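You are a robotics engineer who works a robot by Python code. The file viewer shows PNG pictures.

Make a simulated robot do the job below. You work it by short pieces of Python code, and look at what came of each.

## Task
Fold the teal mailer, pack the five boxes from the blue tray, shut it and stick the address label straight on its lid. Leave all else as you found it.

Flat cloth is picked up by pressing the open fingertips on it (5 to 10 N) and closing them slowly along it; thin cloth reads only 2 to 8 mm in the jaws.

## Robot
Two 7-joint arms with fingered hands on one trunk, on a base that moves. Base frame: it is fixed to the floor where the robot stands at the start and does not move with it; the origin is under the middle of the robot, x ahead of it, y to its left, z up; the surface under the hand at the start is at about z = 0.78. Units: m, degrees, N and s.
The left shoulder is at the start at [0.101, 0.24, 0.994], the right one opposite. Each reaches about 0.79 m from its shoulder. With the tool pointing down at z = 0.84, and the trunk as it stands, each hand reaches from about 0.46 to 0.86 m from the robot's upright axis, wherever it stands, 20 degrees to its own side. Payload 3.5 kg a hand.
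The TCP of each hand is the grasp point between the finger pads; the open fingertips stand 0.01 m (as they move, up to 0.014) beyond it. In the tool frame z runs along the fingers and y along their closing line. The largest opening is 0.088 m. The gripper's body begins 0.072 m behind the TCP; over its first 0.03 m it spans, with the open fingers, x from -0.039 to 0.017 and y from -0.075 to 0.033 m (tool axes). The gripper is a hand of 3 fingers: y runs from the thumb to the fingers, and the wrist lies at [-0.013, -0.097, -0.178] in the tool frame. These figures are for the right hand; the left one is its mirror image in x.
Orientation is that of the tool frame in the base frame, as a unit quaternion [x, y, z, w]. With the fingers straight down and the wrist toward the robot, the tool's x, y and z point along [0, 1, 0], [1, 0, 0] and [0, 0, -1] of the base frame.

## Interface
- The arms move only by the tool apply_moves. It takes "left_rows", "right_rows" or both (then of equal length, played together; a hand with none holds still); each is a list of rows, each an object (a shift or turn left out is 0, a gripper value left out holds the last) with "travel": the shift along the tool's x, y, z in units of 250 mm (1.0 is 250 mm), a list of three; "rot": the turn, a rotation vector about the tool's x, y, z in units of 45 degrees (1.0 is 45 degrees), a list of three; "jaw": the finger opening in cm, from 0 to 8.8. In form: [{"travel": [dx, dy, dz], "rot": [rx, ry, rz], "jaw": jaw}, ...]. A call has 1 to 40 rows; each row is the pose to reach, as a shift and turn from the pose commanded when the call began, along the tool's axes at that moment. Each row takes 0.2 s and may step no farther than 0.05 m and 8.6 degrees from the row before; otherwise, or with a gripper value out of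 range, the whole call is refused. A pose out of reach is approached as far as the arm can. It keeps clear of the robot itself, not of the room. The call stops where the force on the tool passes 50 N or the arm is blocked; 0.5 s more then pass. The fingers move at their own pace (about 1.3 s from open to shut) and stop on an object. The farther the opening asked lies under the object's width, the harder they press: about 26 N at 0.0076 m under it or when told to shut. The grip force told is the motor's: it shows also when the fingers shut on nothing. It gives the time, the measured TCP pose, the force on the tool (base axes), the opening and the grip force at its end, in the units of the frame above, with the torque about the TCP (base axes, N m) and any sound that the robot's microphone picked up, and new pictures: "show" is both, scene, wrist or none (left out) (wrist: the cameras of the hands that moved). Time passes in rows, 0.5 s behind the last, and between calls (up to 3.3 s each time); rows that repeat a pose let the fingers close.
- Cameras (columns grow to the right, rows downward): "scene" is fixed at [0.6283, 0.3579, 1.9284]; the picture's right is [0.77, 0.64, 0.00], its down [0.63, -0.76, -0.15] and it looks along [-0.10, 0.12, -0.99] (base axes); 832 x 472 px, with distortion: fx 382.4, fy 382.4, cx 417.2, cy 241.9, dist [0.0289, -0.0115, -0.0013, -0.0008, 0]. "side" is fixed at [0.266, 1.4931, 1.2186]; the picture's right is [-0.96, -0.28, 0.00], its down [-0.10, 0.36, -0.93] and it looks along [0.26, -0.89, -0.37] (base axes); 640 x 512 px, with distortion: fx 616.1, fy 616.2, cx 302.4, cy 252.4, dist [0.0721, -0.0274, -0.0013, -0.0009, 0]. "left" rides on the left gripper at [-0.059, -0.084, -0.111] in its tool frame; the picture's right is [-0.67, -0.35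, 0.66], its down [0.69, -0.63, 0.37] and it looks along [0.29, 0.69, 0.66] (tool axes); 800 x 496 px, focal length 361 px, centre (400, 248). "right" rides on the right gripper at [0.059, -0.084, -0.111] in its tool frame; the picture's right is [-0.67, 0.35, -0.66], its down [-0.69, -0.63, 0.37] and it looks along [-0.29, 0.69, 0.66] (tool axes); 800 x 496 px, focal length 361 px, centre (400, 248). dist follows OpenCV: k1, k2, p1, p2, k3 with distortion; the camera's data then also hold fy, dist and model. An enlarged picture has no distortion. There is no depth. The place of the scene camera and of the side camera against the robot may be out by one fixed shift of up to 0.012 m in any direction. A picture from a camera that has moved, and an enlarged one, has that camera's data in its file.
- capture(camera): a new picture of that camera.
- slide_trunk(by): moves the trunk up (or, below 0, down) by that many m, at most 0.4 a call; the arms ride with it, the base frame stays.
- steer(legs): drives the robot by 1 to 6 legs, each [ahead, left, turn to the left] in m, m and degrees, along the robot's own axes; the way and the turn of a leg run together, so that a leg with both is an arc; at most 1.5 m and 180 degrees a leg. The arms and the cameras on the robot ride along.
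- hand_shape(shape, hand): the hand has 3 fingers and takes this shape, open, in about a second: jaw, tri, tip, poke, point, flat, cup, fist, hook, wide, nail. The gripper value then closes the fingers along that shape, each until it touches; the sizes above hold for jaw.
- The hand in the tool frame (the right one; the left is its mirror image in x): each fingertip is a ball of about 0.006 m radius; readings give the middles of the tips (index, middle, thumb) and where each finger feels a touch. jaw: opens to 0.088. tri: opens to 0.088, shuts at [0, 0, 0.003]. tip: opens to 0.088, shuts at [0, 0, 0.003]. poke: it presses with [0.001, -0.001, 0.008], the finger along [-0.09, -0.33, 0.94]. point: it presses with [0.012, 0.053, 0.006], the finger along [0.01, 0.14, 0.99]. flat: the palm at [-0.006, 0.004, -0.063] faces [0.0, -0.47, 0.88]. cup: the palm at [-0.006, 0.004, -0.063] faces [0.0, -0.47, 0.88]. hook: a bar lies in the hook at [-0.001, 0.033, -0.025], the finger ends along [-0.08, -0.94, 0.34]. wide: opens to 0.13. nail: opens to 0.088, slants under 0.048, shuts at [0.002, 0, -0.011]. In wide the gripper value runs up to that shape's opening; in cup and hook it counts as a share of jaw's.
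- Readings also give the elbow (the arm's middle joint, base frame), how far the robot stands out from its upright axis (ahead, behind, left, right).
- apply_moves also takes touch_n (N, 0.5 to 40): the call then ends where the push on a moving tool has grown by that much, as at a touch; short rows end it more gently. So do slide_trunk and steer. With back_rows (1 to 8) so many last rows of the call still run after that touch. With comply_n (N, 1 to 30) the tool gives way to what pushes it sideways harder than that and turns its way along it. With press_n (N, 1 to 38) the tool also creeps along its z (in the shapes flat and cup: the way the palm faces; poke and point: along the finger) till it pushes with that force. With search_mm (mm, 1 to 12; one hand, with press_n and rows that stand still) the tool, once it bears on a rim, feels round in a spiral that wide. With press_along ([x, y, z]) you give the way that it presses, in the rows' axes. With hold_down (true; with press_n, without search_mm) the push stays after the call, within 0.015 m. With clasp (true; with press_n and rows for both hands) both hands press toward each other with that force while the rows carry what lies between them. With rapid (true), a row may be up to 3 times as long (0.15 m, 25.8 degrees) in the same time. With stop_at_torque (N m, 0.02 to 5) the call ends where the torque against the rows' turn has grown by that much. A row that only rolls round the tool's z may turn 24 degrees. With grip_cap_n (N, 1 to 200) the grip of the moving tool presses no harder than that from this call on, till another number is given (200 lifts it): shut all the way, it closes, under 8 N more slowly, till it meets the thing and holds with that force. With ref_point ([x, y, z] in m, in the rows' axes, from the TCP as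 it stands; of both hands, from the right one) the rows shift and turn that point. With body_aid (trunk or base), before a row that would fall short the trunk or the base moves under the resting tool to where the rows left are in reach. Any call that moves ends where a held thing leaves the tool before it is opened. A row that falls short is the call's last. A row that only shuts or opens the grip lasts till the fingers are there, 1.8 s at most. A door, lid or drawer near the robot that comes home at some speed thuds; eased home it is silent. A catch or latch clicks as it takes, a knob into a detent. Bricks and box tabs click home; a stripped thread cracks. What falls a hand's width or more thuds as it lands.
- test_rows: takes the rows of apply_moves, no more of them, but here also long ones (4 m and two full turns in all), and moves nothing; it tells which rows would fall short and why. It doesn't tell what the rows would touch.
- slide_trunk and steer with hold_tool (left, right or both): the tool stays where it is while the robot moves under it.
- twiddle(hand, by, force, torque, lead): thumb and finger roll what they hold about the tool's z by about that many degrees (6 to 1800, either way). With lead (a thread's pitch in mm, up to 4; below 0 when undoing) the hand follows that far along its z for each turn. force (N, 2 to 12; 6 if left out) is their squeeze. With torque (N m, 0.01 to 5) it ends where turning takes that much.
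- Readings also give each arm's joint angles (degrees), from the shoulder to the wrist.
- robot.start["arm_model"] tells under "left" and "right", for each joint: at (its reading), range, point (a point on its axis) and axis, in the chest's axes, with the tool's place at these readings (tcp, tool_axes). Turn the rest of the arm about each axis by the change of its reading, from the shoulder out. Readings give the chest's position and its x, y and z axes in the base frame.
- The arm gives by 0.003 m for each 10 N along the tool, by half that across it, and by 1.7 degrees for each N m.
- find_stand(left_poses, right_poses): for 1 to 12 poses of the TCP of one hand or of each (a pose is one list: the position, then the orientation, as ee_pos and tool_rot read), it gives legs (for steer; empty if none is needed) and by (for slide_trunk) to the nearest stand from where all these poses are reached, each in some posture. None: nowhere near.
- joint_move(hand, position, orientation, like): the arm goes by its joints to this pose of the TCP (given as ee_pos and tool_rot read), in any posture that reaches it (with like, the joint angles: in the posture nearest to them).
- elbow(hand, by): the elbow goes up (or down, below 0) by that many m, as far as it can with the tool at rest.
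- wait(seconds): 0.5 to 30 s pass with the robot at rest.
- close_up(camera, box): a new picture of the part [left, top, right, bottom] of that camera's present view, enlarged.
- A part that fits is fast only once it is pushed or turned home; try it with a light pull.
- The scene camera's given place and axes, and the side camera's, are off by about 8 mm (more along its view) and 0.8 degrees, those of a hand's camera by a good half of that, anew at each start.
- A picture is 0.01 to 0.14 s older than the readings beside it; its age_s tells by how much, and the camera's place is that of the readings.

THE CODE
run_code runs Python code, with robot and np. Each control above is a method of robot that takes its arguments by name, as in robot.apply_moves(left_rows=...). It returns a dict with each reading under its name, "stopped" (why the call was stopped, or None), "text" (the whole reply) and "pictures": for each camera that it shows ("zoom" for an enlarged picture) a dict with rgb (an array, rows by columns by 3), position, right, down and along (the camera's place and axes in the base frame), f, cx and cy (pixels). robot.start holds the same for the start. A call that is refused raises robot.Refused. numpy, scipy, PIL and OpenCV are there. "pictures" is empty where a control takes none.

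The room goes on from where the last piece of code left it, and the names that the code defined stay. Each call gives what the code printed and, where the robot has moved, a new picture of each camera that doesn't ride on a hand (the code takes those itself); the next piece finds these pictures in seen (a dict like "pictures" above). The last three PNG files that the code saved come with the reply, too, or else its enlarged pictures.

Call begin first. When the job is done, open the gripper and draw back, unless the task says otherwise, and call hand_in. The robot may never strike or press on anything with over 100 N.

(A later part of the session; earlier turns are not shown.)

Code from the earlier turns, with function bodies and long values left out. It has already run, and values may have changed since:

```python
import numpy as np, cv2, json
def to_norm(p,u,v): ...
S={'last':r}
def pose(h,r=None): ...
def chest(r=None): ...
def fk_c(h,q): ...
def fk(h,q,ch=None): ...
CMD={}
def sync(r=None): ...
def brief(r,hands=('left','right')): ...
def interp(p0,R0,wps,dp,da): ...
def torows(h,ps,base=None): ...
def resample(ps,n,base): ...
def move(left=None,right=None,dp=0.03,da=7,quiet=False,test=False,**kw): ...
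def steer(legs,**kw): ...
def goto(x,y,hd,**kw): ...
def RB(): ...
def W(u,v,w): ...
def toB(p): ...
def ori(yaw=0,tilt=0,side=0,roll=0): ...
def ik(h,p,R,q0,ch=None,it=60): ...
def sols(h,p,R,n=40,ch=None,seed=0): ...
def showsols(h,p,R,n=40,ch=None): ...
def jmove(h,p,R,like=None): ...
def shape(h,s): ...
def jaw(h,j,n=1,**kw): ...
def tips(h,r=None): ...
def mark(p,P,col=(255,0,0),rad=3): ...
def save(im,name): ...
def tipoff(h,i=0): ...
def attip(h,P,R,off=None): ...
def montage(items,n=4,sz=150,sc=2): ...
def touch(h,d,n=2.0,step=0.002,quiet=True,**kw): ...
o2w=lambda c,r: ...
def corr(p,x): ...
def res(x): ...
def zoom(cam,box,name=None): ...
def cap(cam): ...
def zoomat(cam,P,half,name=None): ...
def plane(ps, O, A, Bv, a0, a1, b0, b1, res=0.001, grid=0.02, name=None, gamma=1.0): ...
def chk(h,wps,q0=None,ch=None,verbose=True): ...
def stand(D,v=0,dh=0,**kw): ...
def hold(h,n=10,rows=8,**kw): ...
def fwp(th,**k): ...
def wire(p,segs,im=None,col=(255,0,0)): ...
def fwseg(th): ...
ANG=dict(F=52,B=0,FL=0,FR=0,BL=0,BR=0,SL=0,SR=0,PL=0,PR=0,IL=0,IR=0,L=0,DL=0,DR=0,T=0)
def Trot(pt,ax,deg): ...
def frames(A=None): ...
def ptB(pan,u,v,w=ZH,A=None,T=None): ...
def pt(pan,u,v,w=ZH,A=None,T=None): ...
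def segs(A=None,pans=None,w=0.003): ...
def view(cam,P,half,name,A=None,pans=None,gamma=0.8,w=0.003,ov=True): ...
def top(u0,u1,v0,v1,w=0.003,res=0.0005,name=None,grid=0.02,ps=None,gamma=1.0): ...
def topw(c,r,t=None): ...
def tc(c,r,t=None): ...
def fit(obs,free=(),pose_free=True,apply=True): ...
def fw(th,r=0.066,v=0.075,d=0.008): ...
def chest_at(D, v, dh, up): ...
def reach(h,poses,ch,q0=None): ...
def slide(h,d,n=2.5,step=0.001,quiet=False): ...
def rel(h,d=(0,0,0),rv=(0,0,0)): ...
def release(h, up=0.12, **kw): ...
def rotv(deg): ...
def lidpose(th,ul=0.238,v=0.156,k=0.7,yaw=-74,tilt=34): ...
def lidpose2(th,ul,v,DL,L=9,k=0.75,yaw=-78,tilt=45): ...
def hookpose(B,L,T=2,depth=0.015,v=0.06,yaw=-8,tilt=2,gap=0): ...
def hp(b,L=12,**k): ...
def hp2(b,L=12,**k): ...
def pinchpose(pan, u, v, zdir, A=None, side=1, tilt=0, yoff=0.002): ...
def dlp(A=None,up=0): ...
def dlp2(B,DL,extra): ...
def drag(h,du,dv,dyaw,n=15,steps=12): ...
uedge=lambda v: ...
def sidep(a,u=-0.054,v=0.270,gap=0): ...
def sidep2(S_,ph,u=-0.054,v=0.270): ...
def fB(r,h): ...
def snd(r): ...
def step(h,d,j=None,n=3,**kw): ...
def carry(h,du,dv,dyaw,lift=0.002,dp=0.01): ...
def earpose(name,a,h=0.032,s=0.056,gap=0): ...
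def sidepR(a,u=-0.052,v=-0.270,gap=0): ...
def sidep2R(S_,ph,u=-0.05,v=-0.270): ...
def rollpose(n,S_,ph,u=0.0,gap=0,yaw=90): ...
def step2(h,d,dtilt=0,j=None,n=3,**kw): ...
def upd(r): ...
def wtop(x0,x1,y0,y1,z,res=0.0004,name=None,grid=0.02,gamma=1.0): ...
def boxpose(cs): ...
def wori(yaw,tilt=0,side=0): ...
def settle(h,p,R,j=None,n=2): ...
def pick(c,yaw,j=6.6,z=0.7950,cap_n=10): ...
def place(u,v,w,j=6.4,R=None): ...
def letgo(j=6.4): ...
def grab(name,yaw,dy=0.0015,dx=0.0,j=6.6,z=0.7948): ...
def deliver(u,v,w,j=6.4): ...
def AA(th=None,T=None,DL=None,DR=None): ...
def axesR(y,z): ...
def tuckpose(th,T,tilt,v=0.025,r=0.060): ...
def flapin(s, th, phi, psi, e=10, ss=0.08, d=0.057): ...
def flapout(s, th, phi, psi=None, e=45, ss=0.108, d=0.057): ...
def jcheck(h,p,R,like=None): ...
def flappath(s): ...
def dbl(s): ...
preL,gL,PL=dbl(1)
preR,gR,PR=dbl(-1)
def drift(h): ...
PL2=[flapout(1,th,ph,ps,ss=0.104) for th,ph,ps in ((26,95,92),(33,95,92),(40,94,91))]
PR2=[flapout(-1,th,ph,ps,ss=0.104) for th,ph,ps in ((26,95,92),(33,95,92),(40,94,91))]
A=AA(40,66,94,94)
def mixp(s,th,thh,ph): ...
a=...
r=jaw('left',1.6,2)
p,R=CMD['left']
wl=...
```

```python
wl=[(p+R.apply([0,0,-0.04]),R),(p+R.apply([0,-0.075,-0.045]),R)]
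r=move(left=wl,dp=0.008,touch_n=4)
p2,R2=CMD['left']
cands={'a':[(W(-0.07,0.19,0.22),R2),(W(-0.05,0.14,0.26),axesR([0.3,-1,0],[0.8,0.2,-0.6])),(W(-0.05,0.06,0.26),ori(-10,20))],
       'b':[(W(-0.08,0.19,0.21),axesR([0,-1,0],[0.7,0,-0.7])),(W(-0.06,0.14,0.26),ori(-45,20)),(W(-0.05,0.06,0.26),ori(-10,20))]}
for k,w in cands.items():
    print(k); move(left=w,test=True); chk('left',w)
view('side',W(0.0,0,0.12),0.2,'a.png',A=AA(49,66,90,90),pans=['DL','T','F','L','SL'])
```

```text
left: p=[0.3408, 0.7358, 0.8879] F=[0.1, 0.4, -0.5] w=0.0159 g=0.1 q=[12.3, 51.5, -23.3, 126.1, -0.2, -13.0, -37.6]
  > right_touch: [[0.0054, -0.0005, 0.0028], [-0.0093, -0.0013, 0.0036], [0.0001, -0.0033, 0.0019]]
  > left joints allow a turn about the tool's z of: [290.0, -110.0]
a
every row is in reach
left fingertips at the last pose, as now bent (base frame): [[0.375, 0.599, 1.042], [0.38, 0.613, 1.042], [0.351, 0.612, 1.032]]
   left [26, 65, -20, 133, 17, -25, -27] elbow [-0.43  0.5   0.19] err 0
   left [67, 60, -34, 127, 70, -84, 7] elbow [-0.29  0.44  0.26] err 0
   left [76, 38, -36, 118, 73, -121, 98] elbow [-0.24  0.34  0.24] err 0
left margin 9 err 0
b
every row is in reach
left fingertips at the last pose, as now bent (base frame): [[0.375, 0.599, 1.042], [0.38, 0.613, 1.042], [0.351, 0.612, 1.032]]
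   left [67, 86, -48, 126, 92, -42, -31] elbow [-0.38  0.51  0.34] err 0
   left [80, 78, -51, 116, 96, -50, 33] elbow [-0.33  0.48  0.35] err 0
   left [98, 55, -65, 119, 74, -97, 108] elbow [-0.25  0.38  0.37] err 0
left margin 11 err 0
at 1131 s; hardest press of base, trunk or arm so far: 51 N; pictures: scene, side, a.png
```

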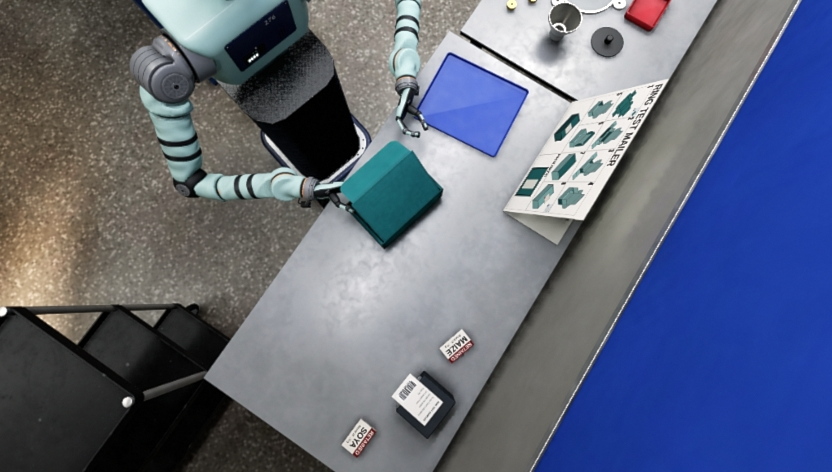

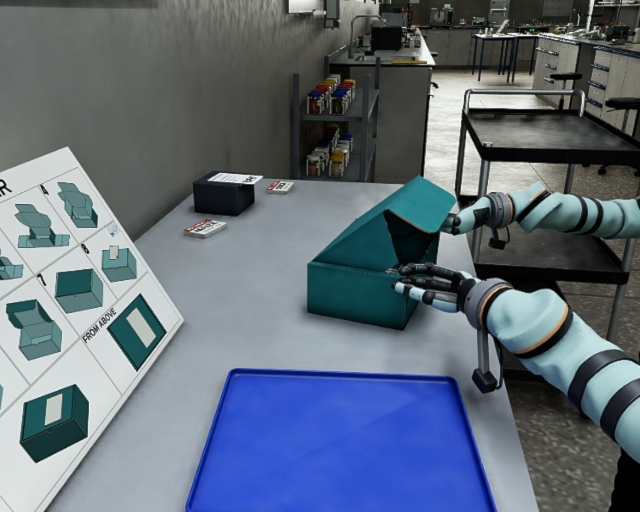

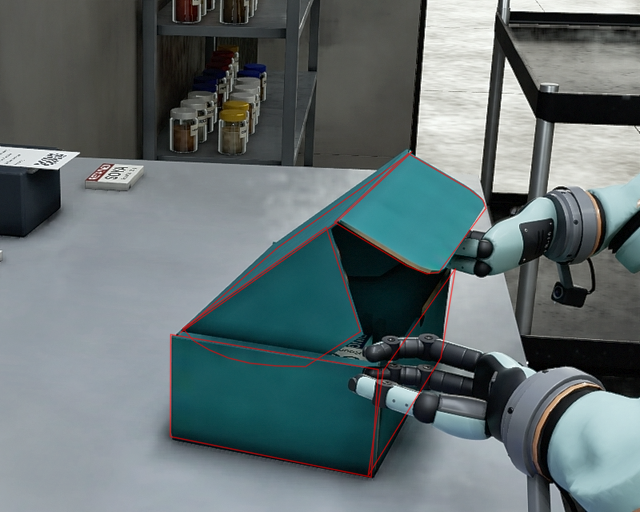

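```python
from scipy.optimize import brentq
r=move(left=cands['a'],quiet=True)
r=move(left=(W(-0.05,0.0,0.25),ori(0,20),5.4)); r=upd(robot.wait(seconds=1.0)); tl=np.array(r['left_fingertips']); print(tl)
ANG.update(AA(49,66,89,89))
def straddle(th,T,r_=0.048,v=0.0,gap=0.0):
    A=AA(th,T); tl_=TL; f=(tl_[0]+tl_[1])/2; t=tl_[2]; d=(f-t)[1:]; dist=np.linalg.norm(d)
    Pt=np.array(ptB('T',0.310+r_,v,-0.006-gap,A))
    fa=lambda a: np.linalg.norm(np.array(ptB('L',0.310-a,v,-0.006-gap,A))-Pt)-dist
    a=brentq(fa,-0.02,0.09); Pf=np.array(ptB('L',0.310-a,v,-0.006-gap,A))
    e=Pf-Pt; tilt=np.degrees(np.arctan2(e[2],e[0]))+np.degrees(np.arctan2(d[1],d[0]))
    R=ori(0,tilt); return (W(*Pt)-R.apply([0,t[1],t[2]]),R),a,tilt
TL=tl
for th,T in ((49,66),(50,80),(51,92),(52,104),(60,104),(68,102)):
    w,a,ti=straddle(th,T); print(th,T,toB(w[0]).round(4),round(a,4),round(ti,1))
w,a,ti=straddle(49,66)
move(left=[(w[0]+[0,0,0.02],w[1])]+[straddle(th,T)[0] for th,T in ((49,66),(50,80),(51,92),(52,104),(60,104),(68,102))],test=True)
r=move(left=[(w[0]+[0,0,0.02],w[1])]); settle('left',w[0]+[0,0,0.012],w[1])
r=move(left=(w[0]+[0,0,0.001],w[1]),dp=0.002,touch_n=1.5)
view('side',W(0.0,0,0.14),0.16,'a.png',pans=['DL','T','F','L','SL'])
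```

```text
left: p=[0.355, 0.5478, 1.0292] F=[-0.1, -0.9, -0.4] w=0.0542 g=0.0 q=[83.6, 25.9, -44.7, 110.0, 74.7, -139.4, 121.2]
  > right_touch: [[0.0049, -0.0003, 0.0039], [-0.0102, -0.0005, 0.0035], [-0.0002, -0.0035, 0.0016]]
  > left joints allow a turn about the tool's z of: [170.0, -10.0]
[[-0.0048  0.0315  0.0026]
 [ 0.0095  0.0316  0.0026]
 [ 0.0005 -0.0336  0.0026]]
49 66 [-0.0516  0.      0.1762] 0.0173 6.8
50 80 [-0.0495 -0.      0.1673] 0.0215 15.2
51 92 [-0.0455  0.      0.1591] 0.0279 19.8
52 104 [-0.0389 -0.      0.1507] 0.0378 21.1
60 104 [-0.0469 -0.      0.1343] 0.0378 29.1
68 102 [-0.0543  0.      0.1174] 0.0359 37.3
every row is in reach
left fingertips at the last pose, as now bent (base frame): [[0.377, 0.541, 0.914], [0.379, 0.556, 0.914], [0.325, 0.553, 0.874]]
left: p=[0.3528, 0.5479, 0.9769] F=[0.2, 0.6, -0.3] w=0.0546 g=0.0 q=[80.4, 24.7, -44.1, 103.7, 81.8, -136.9, 119.1]
  > right_touch: [[0.0049, -0.0013, 0.003], [-0.0104, -0.0006, 0.0024], [-0.0004, -0.0041, 0.0018]]
  > left joints allow a turn about the tool's z of: [160.0, -30.0]
left: p=[0.3519, 0.5495, 0.9555] F=[0.6, 0.0, 0.8] w=0.0546 g=0.1 q=[77.8, 24.8, -45.3, 104.6, 77.7, -134.1, 117.3]
  > left_touch: [[-0.0047, 0.0283, 0.0074], [0.0092, 0.0294, 0.0076], -]
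  > right_touch: [[0.0045, -0.0008, 0.0035], [-0.0098, -0.0015, 0.0028], [-0.0007, -0.0039, 0.0027]]
  > left joints allow a turn about the tool's z of: [160.0, -30.0]
at 1142 s; hardest press of base, trunk or arm so far: 51 N; pictures: scene, side, a.png
```

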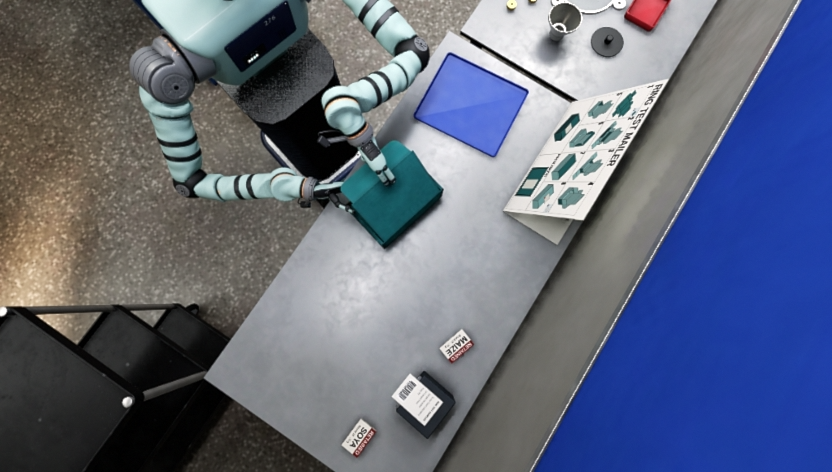

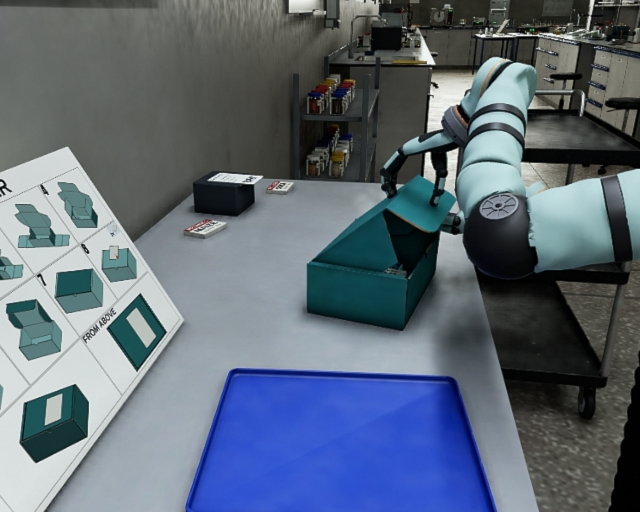

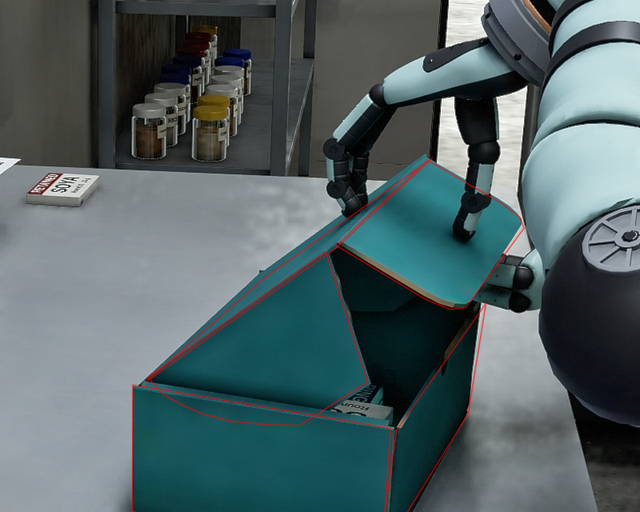

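```python
r=jaw('right',1.6,2); CMD['right']=pose('right'); p,R=CMD['right']
r=move(right=[(p+R.apply([0,0,-0.04]),R),(p+R.apply([0,-0.075,-0.045]),R)],dp=0.008,touch_n=4)
p2,R2=CMD['right']
wr=[(W(-0.07,-0.21,0.20),R2),(W(-0.06,-0.23,0.22),axesR([0.3,1,0],[0.8,-0.2,-0.6]))]
r=move(right=wr)
view('side',W(0.0,0,0.14),0.16,'c.png',pans=['DL','T','F','L','SL'])
CMD['left']=pose('left')
for th,T in ((49.5,73),(50,80),(50.5,86),(51,92)):
    w=straddle(th,T)[0]; r=move(left=w,dp=0.002,da=2,quiet=True); print(fB(r,'left'),r['left_ft_torque'],r.get('left_touch'))
    if np.linalg.norm(r['left_wrist_force'])>10: break
view('side',W(0.0,0,0.14),0.16,'a.png',A=AA(51,92),pans=['DL','T','F','L','SL'])
view('scene',W(0.0,0,0.12),0.18,'b.png',A=AA(51,92),pans=['T','L','SL','SR','B'])
```

```text
right: p=[0.2919, 0.3749, 0.8875] F=[-0.3, 0.3, -0.6] w=0.0156 g=0.1 q=[11.7, 50.2, -21.9, 125.0, 8.4, -10.6, -48.1]
  > left_touch: [-, [0.0089, 0.0248, 0.0069], -]
  > right joints allow a turn about the tool's z of: [130.0, -290.0]
right: p=[0.3079, 0.3227, 1.0004] F=[0.1, 0.9, -0.4] w=0.0158 g=0.0 q=[45.4, 76.8, -21.1, 131.2, 69.2, -62.7, -7.0]
  > left_touch: [-, [0.009, 0.0252, 0.0083], -]
  > right joints allow a turn about the tool's z of: [130.0, -150.0]
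[-0.8 -0.4 -0.1] [0.0, 0.01, -0.01] [None, None, [-0.0005, -0.0284, 0.0082]]
[0.2 0.1 2.4] [0.01, 0.02, 0.01] [None, None, [0.0, -0.0305, 0.0069]]
[-1.6  0.1  1.5] [0.02, 0.03, -0.03] [None, None, [0.0, -0.0326, 0.0081]]
[-1.9  0.1  1.2] [0.02, 0.06, 0.0] [None, None, [0.0005, -0.0304, 0.0072]]
at 1156 s; hardest press of base, trunk or arm so far: 51 N; pictures: scene, side, c.png, a.png, b.png
```

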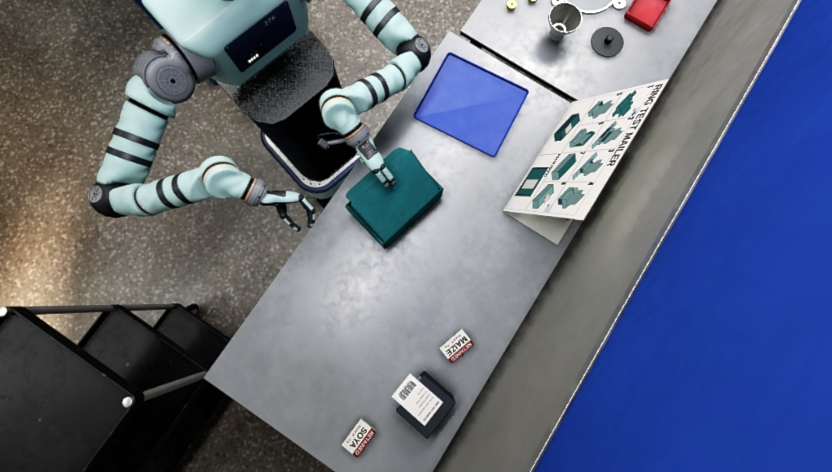

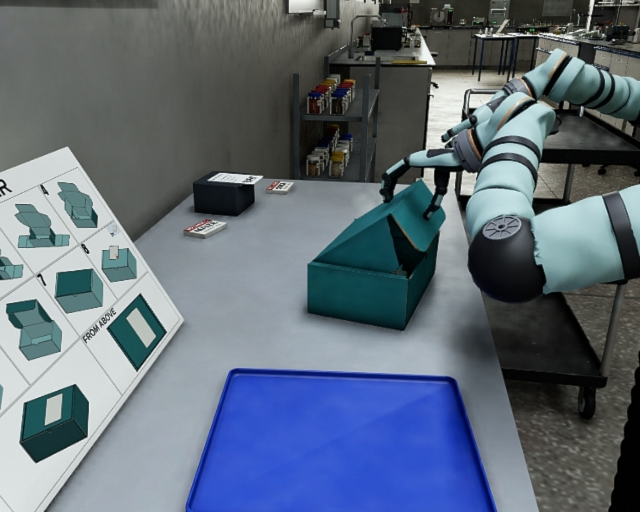

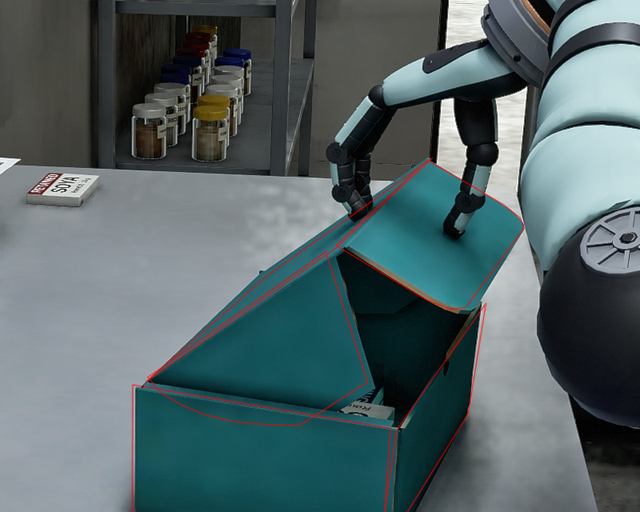

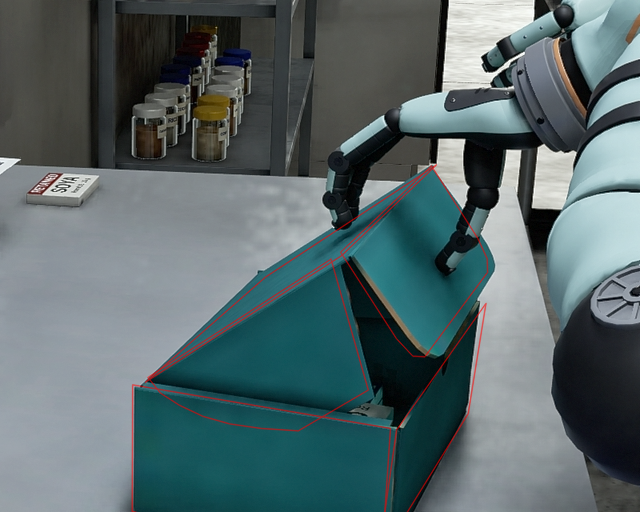

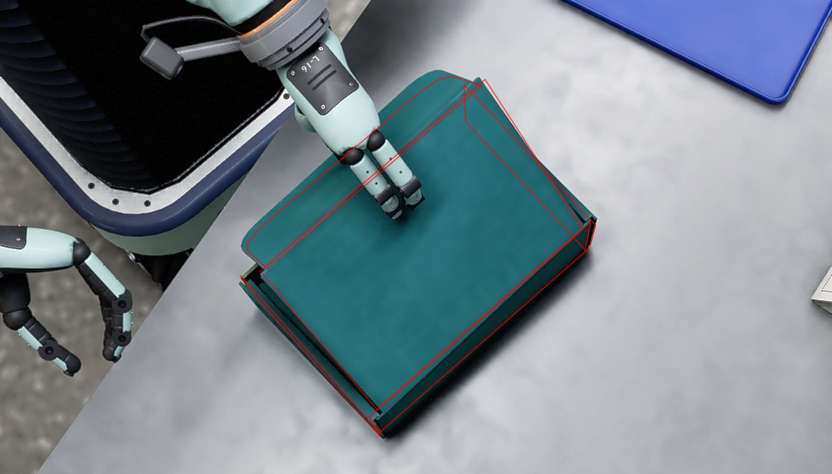

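```python
r=S['last']; brief(r,('left',)); print(r['left_fingertips'])
top(-0.13,0.11,-0.15,0.15,0.085,0.0004,'a.png',gamma=0.7)
zs=view('side',W(-0.03,0.02,0.12),0.11,'b.png',ov=False,gamma=0.6)
```

```text
left: p=[0.3582, 0.5488, 0.9406] F=[-1.9, 0.4, 1.2] w=0.0534 g=0.0 q=[73.9, 26.6, -51.9, 110.4, 57.1, -125.0, 115.9]
  > left_touch: [-, -, [0.0005, -0.0304, 0.0072]]
  > left joints allow a turn about the tool's z of: [320.0, -50.0]
[[-0.0051, 0.033, 0.0026], [0.0083, 0.0322, 0.0033], [-0.0002, -0.0333, 0.0025]]
at 1156 s; hardest press of base, trunk or arm so far: 51 N; pictures: a.png, b.png
```

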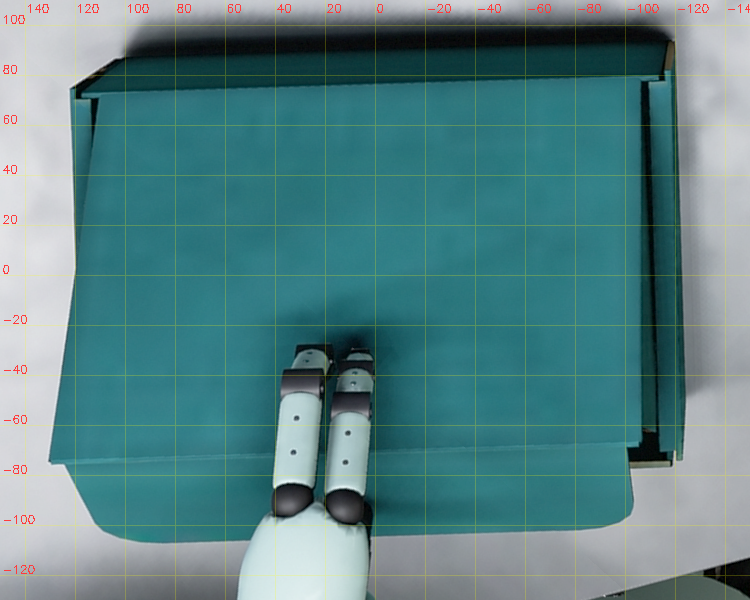

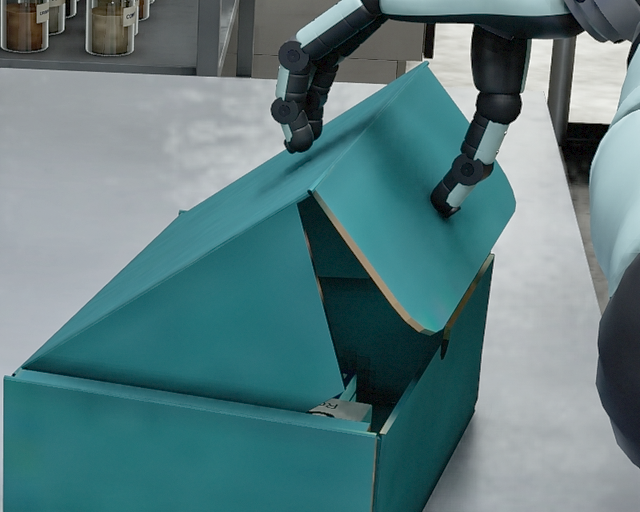

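```python
ANG.update(AA(52,86))
fit([(tc(672,464),'F',(-159.5,-116,1.5)),(tc(683,459),'SR',(-78,-202.5,0)),(tc(71,89),'SL',(78,202.5,0)),(tc(49,462),'L',(310,108,0)),(tc(641,444),'L',(310,-108,0)),(tc(135,542),'T',(387,83,0)),(tc(592,528),'T',(387,-83,0)),(tc(664,77),'B',(160.5,-116,0)),
     ((zs,311,192),'L',(310,108,0)),((zs,430,333),'T',(387,83,1.5)),((zs,384,434),'F',(-159.5,116,1.5)),((zs,492,255),'F',(-159.5,-116,1.5)),((zs,6,377),'SL',(78,202.5,0)),((zs,427,62),'L',(310,-108,0))],free=['L','T','F','B'])
print('theta',ANG['B']+ANG['L']-90)
def report(th,T):
    A=AA(th,T); hinge=np.array(ptB('L',0.1605,0,0.0015,A)); tip=np.array(ptB('T',0.387,0,0.0,A)); wall=np.array(ptB('F',-0.1595,0,0.003,A))
    print(th,T,'tip',tip.round(4),'wall',wall.round(4),'rho',np.linalg.norm(tip-hinge).round(4),'D',np.linalg.norm(wall-hinge).round(4))
for T in (100,102,104,106): report(53,T)
print(toB(tips('left')[2]),toB(tips('left')[0]), toB(straddle(ANG['B']+ANG['L']-90,ANG['T'])[0][0]),toB(pose('left')[0]))
Tm=frames()['T']; print('thumb in tuck coords',np.linalg.inv(Tm)@np.r_[toB(tips('left')[2]),1]); print('finger in lid coords',np.linalg.inv(frames()['L'])@np.r_[toB(tips('left')[0]),1])
view('side',W(-0.03,0.02,0.12),0.11,'b.png',pans=['T','L','F','SL'],gamma=0.6)
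```

```text
shift [-0.1 -0.2  1.6] hd -6.52 {'L': np.float64(50.6), 'T': np.float64(89.3), 'F': np.float64(88.3), 'B': np.float64(91.7)} res [ 0.  -0.6 -0.4 -1.1  0.7 -0.4  1.1 -0.1  0.8 -0.7 -5.6  6.   2.4 -1.9
  1.1 -1.1 -1.3 -0.9  2.3  0.5 -1.1  0.3  0.7 -0.7 -1.   0.2  0.4 -1.3]
theta 52.29416968902217
53 100 tip [-0.0812  0.      0.107 ] wall [-0.078  0.     0.084] rho 0.1572 D 0.1525
53 102 tip [-0.0788  0.      0.1058] wall [-0.078  0.     0.084] rho 0.1547 D 0.1525
53 104 tip [-0.0764  0.      0.1046] wall [-0.078  0.     0.084] rho 0.1521 D 0.1525
53 106 tip [-0.0739  0.      0.1036] wall [-0.078  0.     0.084] rho 0.1496 D 0.1525
[-0.07682452  0.00285199  0.14702371] [-0.01449229 -0.00329595  0.16930837] [-4.89334389e-02  2.45008717e-18  1.57680139e-01] [-0.04631698  0.00245937  0.1606    ]
thumb in tuck coords [ 0.35354972  0.00285199 -0.0061364   1.        ]
finger in lid coords [ 0.28249399 -0.00329595 -0.01080261  1.        ]
at 1156 s; hardest press of base, trunk or arm so far: 51 N; pictures: b.png
```

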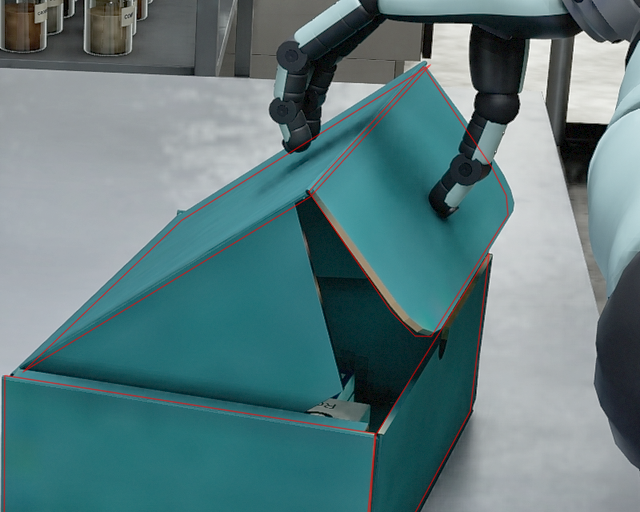

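```python
CMD['left']=pose('left')
for th,T in ((53,95),(54,101),(55.5,106),(57.5,106.5)):
    w=straddle(th,T,0.0435)[0]; r=move(left=w,dp=0.002,da=2,quiet=True); print(fB(r,'left'),r['left_ft_torque'],r.get('left_touch'))
    if np.linalg.norm(r['left_wrist_force'])>10: break
print(toB(pose('left')[0]),toB(w[0]))
A=AA(57.5,106)
zs=view('side',W(-0.06,0.05,0.10),0.07,'b.png',A=A,pans=['T','L','F','SL'],gamma=0.6)
zs=view('side',W(-0.06,0.05,0.10),0.07,'a.png',ov=False,gamma=0.6)
view('left',W(-0.078,-0.05,0.09),0.06,'c.png',ov=False,gamma=0.6)
```

```text
[-1.2  1.5  1.7] [0.03, 0.06, -0.01] [None, None, [0.001, -0.0324, 0.0054]]
[-2.1  0.9  3.1] [0.03, 0.05, -0.05] [None, [0.0096, 0.0295, 0.0066], [-0.0012, -0.0308, 0.0073]]
[-2.5  0.   2.9] [0.0, -0.03, 0.03] [[-0.0053, 0.0303, 0.0074], [0.0093, 0.0298, 0.0069], [-0.0002, -0.0308, 0.0057]]
[-1.2 -0.9  1.6] [-0.01, 0.06, 0.01] [[-0.0051, 0.0287, 0.0058], [0.0075, 0.0292, 0.0058], [0.0003, -0.0301, 0.0071]]
[-0.03939329 -0.00087568  0.1385    ] [-3.99815405e-02  6.45865437e-17  1.39207943e-01]
at 1160 s; hardest press of base, trunk or arm so far: 51 N; pictures: scene, side, b.png, a.png, c.png
```

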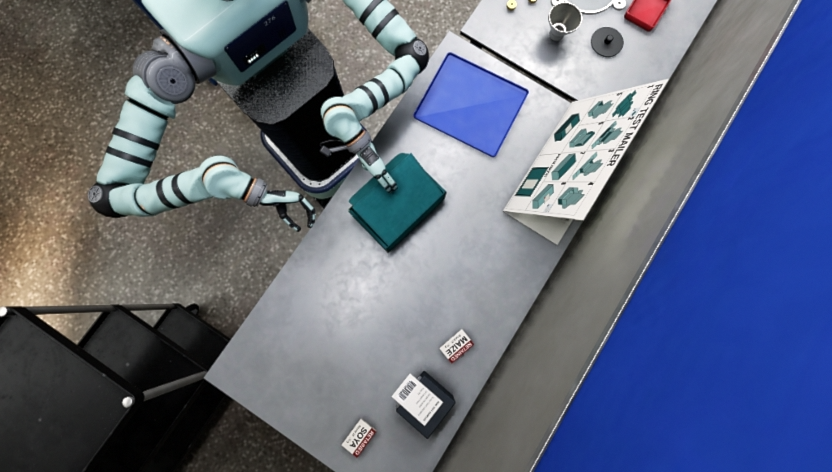

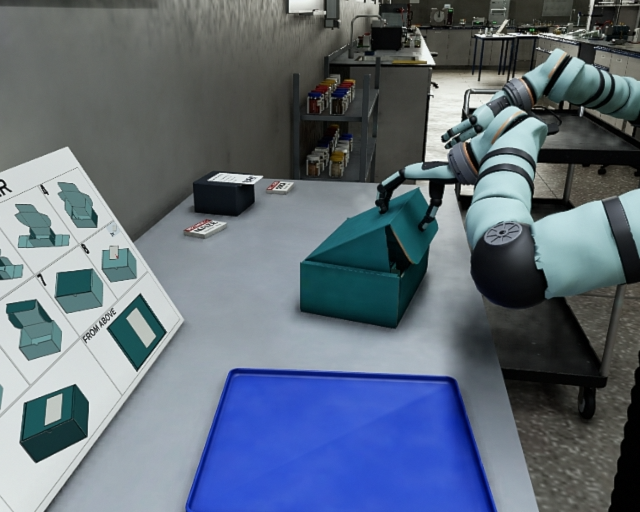

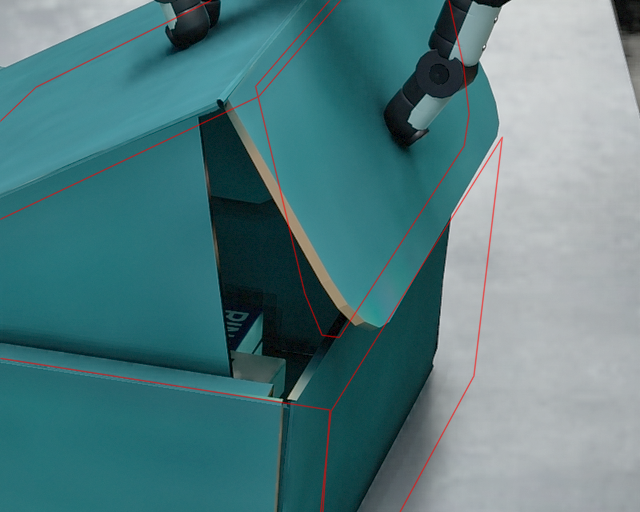

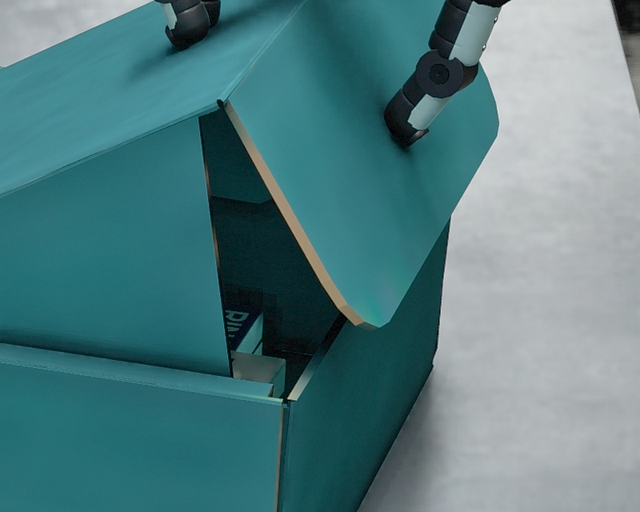

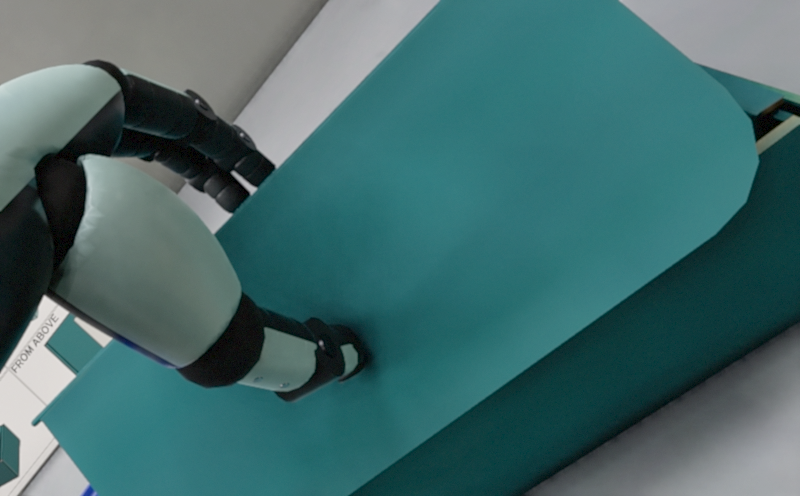

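```python
top(-0.12,0.12,-0.15,0.15,0.085,0.0004,'a.png',gamma=0.7); TT=S['top']
zs=view('side',W(-0.02,0.02,0.11),0.12,'b.png',ov=False,gamma=0.6)
Rb=ori(60,0)
wr=[(W(0.0,-0.20,0.20),ori(60,15),0.0),(W(0.115,-0.12,0.15),Rb),(W(0.125,-0.04,0.12),Rb),(W(0.125,-0.04,0.068),Rb)]
move(right=wr,test=True); chk('right',wr)
```

```text
right hand would fall short: row 14, 15, 16, 17, 18 (row 14: the arm is stretched; short by 0.01 m and 0.0 degrees; the last pose is in reach with the trunk moved by -0.15 m; with body_aid the robot looks for a place from which the rows are in reach)
right fingertips at the last pose, as now bent (base frame): [[0.526, 0.501, 0.845], [0.538, 0.492, 0.845], [0.513, 0.475, 0.846]]
   right [67, 61, -33, 85, 124, -75, -12] elbow [-0.31 -0.44  0.26] err 0
   right [99, 22, -46, 11, 118, -85, -34] elbow [-0.21 -0.21  0.33] err 0.0016
   right [100, 12, -58, 5, 125, -76, -35] elbow [-0.22 -0.16  0.31] err 0.0253
   right [95, 11, -67, 5, 134, -70, -40] elbow [-0.22 -0.16  0.28] err 0.032
right margin 3 err 0.032
at 1160 s; hardest press of base, trunk or arm so far: 51 N; pictures: scene, side, a.png, b.png
```

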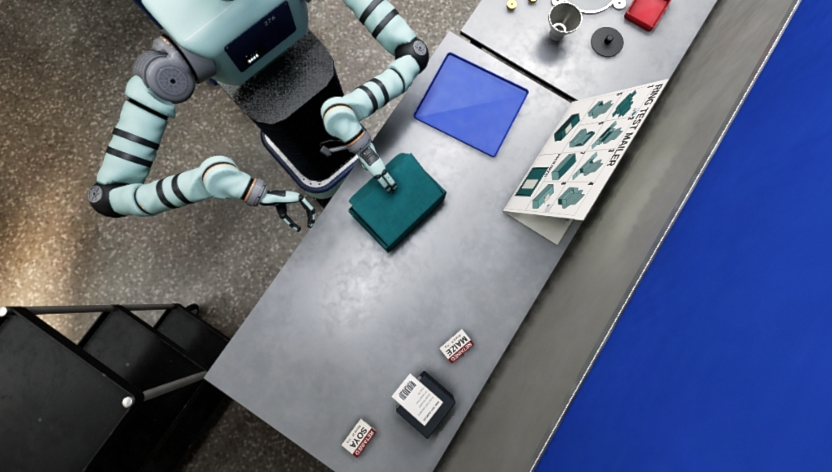

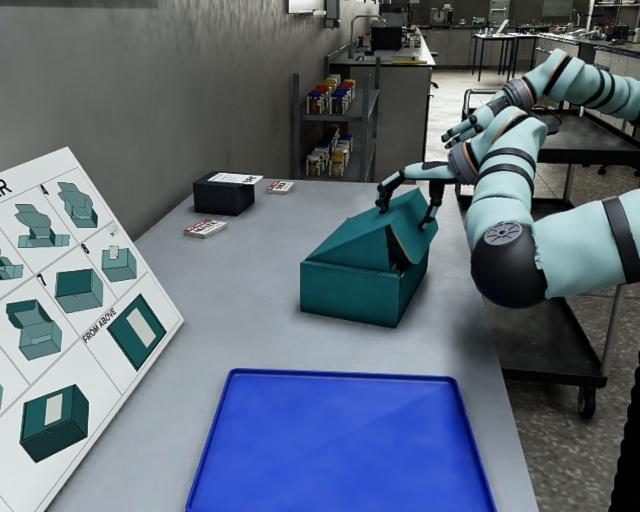

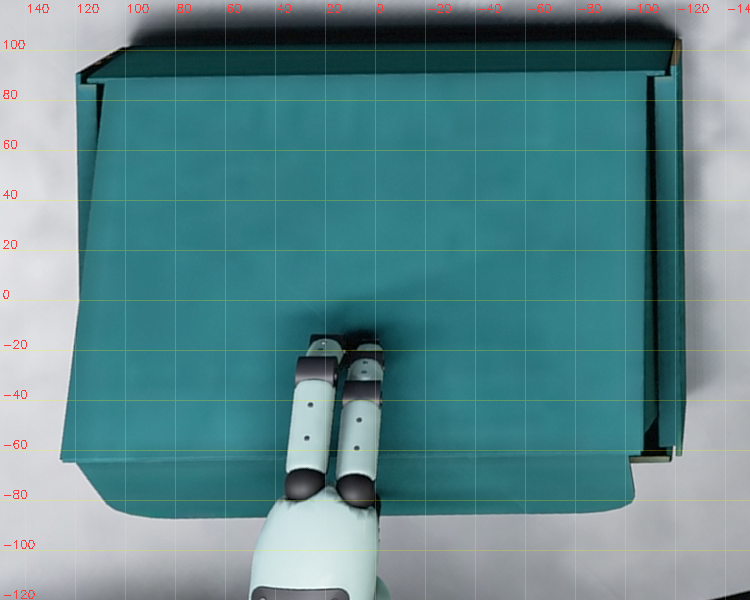

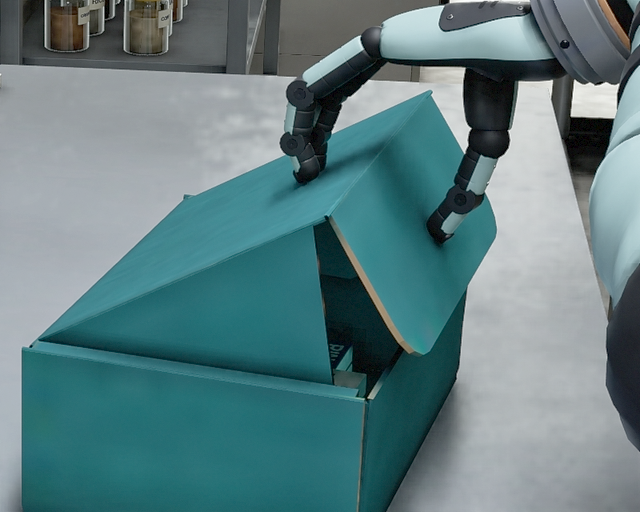

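```python
S['top']=TT; ANG.update(AA(57,90))
fit([(tc(670,460),'F',(-159.5,-116,1.5)),(tc(681,455),'SR',(-78,-202.5,0)),(tc(77,73),'SL',(78,202.5,0)),(tc(61,460),'L',(310,108,0)),(tc(643,453),'L',(310,-108,0)),(tc(668,72),'B',(160.5,-116,0)),(tc(610,512),'T',(387,-83,0)),(tc(150,518),'T',(387,83,0)),
     ((zs,326,217),'L',(310,108,0)),((zs,417,353),'T',(387,83,1.5)),((zs,368,400),'F',(-159.5,116,1.5)),((zs,23,349),'SL',(78,202.5,0)),((zs,430,91),'L',(310,-108,0))],free=['L','T','F','B'])
print('theta',ANG['B']+ANG['L']-90); report(57,105)
Rb=ori(60,0)
for D,v,dh in ((0.55,0,0),(0.57,-0.06,10),(0.55,-0.08,10),(0.55,-0.10,15)):
    ch=chest_at(D,v,dh,0.175); p=W(-D,v,0); print(D,v,dh,'edge dist',round((np.array([0.205,0.736])-p[:2])@[np.cos(np.radians(6.8)),np.sin(np.radians(6.8))],3))
    reach('right',[(W(0.11,-0.04,0.11),Rb),(W(0.095,-0.03,0.066),Rb)],ch); reach('left',[straddle(55,70)[0],straddle(66,104)[0]],ch)
```

```text
shift [13.8 -3.5  0.6] hd -5.93 {'L': np.float64(58.3), 'T': np.float64(88.6), 'F': np.float64(88.3), 'B': np.float64(91.7)} res [-0.4  0.6 -1.   0.1  0.2 -0.1  0.8  0.3  0.6 -0.   0.2  0.   6.8 -5.6
 -4.8  5.7 -0.6 -1.1  2.6  0.8  0.2 -0.4 -0.6 -0.3  0.8 -1.5]
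theta 59.949731097744575
57 105 tip [-0.0761  0.      0.0936] wall [-0.0779  0.      0.084 ] rho 0.1509 D 0.1524
0.55 0 0 edge dist 0.349
   right [79, 28, -38, 61, 96, -84, 1] elbow [-0.17 -0.28  0.23] err 0
   right [74, 27, -39, 64, 91, -79, 1] elbow [-0.18 -0.28  0.2 ] err 0
   left [59, 10, -38, 121, 62, -155, 117] elbow [-0.23  0.22  0.11] err 0
   left [62, 25, -63, 123, 31, -130, 122] elbow [-0.22  0.29  0.13] err 0
0.57 -0.06 10 edge dist 0.381
   right [76, 34, -36, 65, 93, -83, 7] elbow [-0.15 -0.31  0.23] err 0
   right [71, 32, -38, 67, 88, -78, 7] elbow [-0.16 -0.31  0.2 ] err 0
   left [66, 16, -42, 115, 58, -132, 103] elbow [-0.27  0.24  0.15] err 0
   left [61, 24, -59, 118, 22, -108, 104] elbow [-0.29  0.28  0.13] err 0
0.55 -0.08 10 edge dist 0.366
   right [75, 33, -37, 70, 91, -83, 13] elbow [-0.13 -0.32  0.22] err 0
   right [70, 31, -38, 72, 85, -79, 13] elbow [-0.14 -0.32  0.19] err 0
   left [63, 19, -40, 121, 61, -136, 105] elbow [-0.26  0.24  0.14] err 0
   left [58, 28, -59, 124, 22, -111, 105] elbow [-0.29  0.28  0.13] err 0
0.55 -0.1 15 edge dist 0.371
   right [72, 38, -35, 75, 90, -84, 18] elbow [-0.11 -0.34  0.21] err 0
   right [67, 36, -37, 77, 84, -79, 18] elbow [-0.12 -0.34  0.19] err 0
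   left [65, 18, -42, 119, 59, -129, 99] elbow [-0.28  0.24  0.15] err 0
   left [59, 26, -58, 122, 20, -103, 99] elbow [-0.31  0.27  0.12] err 0
at 1160 s; hardest press of base, trunk or arm so far: 51 N; pictures: none, as the robot has not moved
```

```python
CMD['left']=pose('left'); p,R=CMD['left']
r=move(left=[(p+RB().apply([-0.008,0,0.012]),R),(p+RB().apply([-0.015,0,0.035]),R)],dp=0.003)
view('side',W(-0.02,0.02,0.11),0.12,'c.png',A=AA(58,66),pans=['T','L','F','SL'],gamma=0.6)
r=move(left=[(W(-0.08,0.10,0.25),ori(-10,20))],right=[(W(-0.08,-0.26,0.22),ori(60,20),0.0)])
r=stand(0.56,-0.06,10)
brief(r); print(toB(pose('left')[0]),toB(pose('right')[0]))
zs=view('side',W(-0.02,0.02,0.11),0.12,'b.png',A=AA(58,66),pans=['T','L','F','SL'],gamma=0.6)
```

```text
left: p=[0.3505, 0.5475, 0.9544] F=[0.3, 0.3, 1.0] w=0.0527 g=0.0 q=[73.9, 24.1, -49.7, 111.3, 60.6, -132.8, 118.8]
  > left joints allow a turn about the tool's z of: [320.0, -20.0]
left: p=[0.3484, 0.6463, 1.0299] F=[1.3, 0.2, 0.1] w=0.0527 g=0.0 q=[71.5, 43.6, -33.3, 126.6, 76.9, -126.1, 103.7]
right: p=[0.3074, 0.2892, 1.0012] F=[0.5, -0.8, -0.6] w=0.0 g=26.1 q=[49.4, 77.2, -20.0, 98.0, 137.2, -69.5, -20.3]
  > left joints allow a turn about the tool's z of: [160.0, -30.0]
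  > right joints allow a turn about the tool's z of: [130.0, -50.0]
[-0.1477, 0.543, 4.2] None
left: p=[0.3775, 0.6696, 1.0296] F=[-0.1, 0.2, 0.1] w=0.0527 g=0.2 q=[71.6, 43.5, -33.4, 126.6, 76.9, -126.2, 103.8]
right: p=[0.4143, 0.3145, 1.0008] F=[-0.4, 0.9, -0.4] w=0.0 g=25.4 q=[49.5, 77.1, -20.1, 98.1, 137.0, -69.5, -20.3]
[-0.05368034  0.12711584  0.2496    ] [ 0.01962459 -0.22227883  0.2208    ]
at 1168 s; hardest press of base, trunk or arm so far: 51 N; pictures: scene, side, c.png, b.png
```

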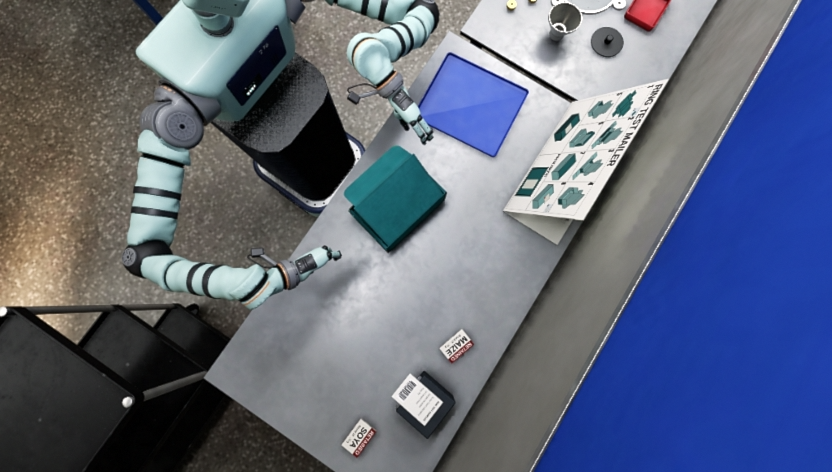

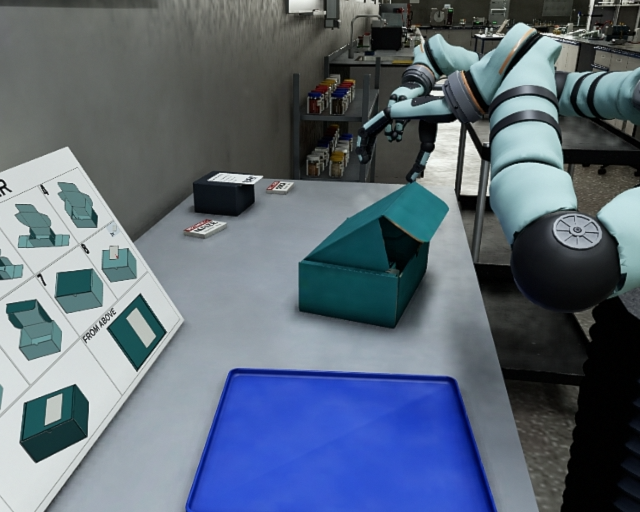

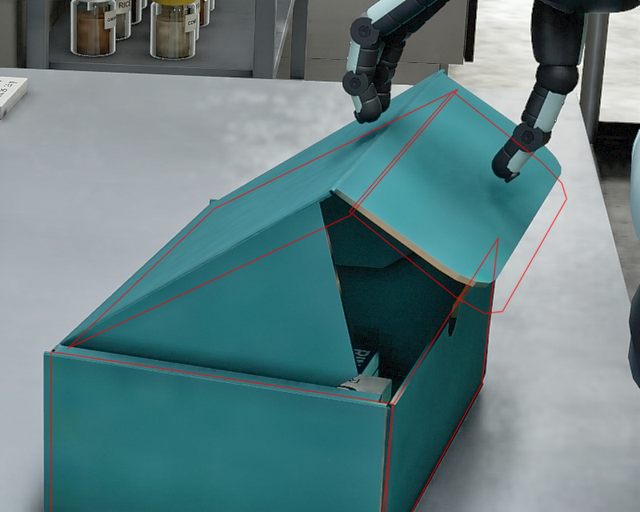

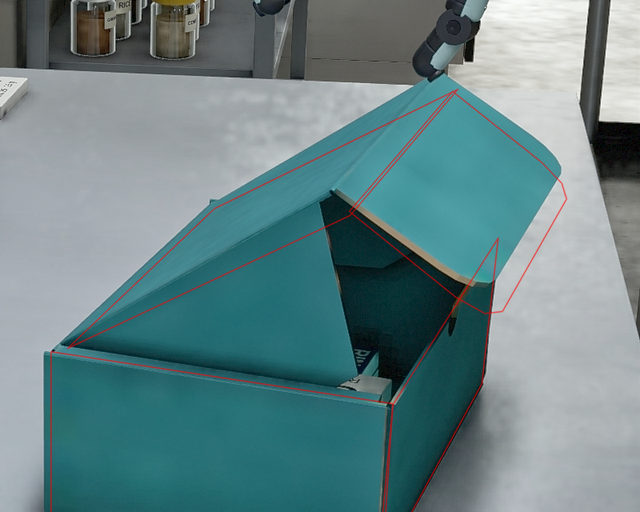

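```python
top(-0.15,0.11,-0.15,0.15,0.085,0.0004,'a.png',gamma=0.7); TT=S['top']
zs=view('side',W(-0.02,0.02,0.11),0.12,'b.png',ov=False,gamma=0.6)
Rb=ori(60,0)
wr=[(W(0.10,-0.14,0.16),Rb),(W(0.11,-0.035,0.12),Rb),(W(0.11,-0.035,0.066),Rb)]
move(right=wr,test=True); chk('right',wr)
```

```text
every row is in reach
right fingertips at the last pose, as now bent (base frame): [[0.517, 0.488, 0.846], [0.53, 0.486, 0.843], [0.527, 0.494, 0.847]]
   right [77, 57, -47, 78, 112, -78, 6] elbow [-0.16 -0.41  0.28] err 0
   right [82, 40, -53, 67, 102, -72, 8] elbow [-0.13 -0.32  0.27] err 0
   right [77, 38, -53, 64, 97, -67, 4] elbow [-0.14 -0.32  0.24] err 0
right margin 34 err 0
at 1168 s; hardest press of base, trunk or arm so far: 51 N; pictures: scene, side, a.png, b.png
```

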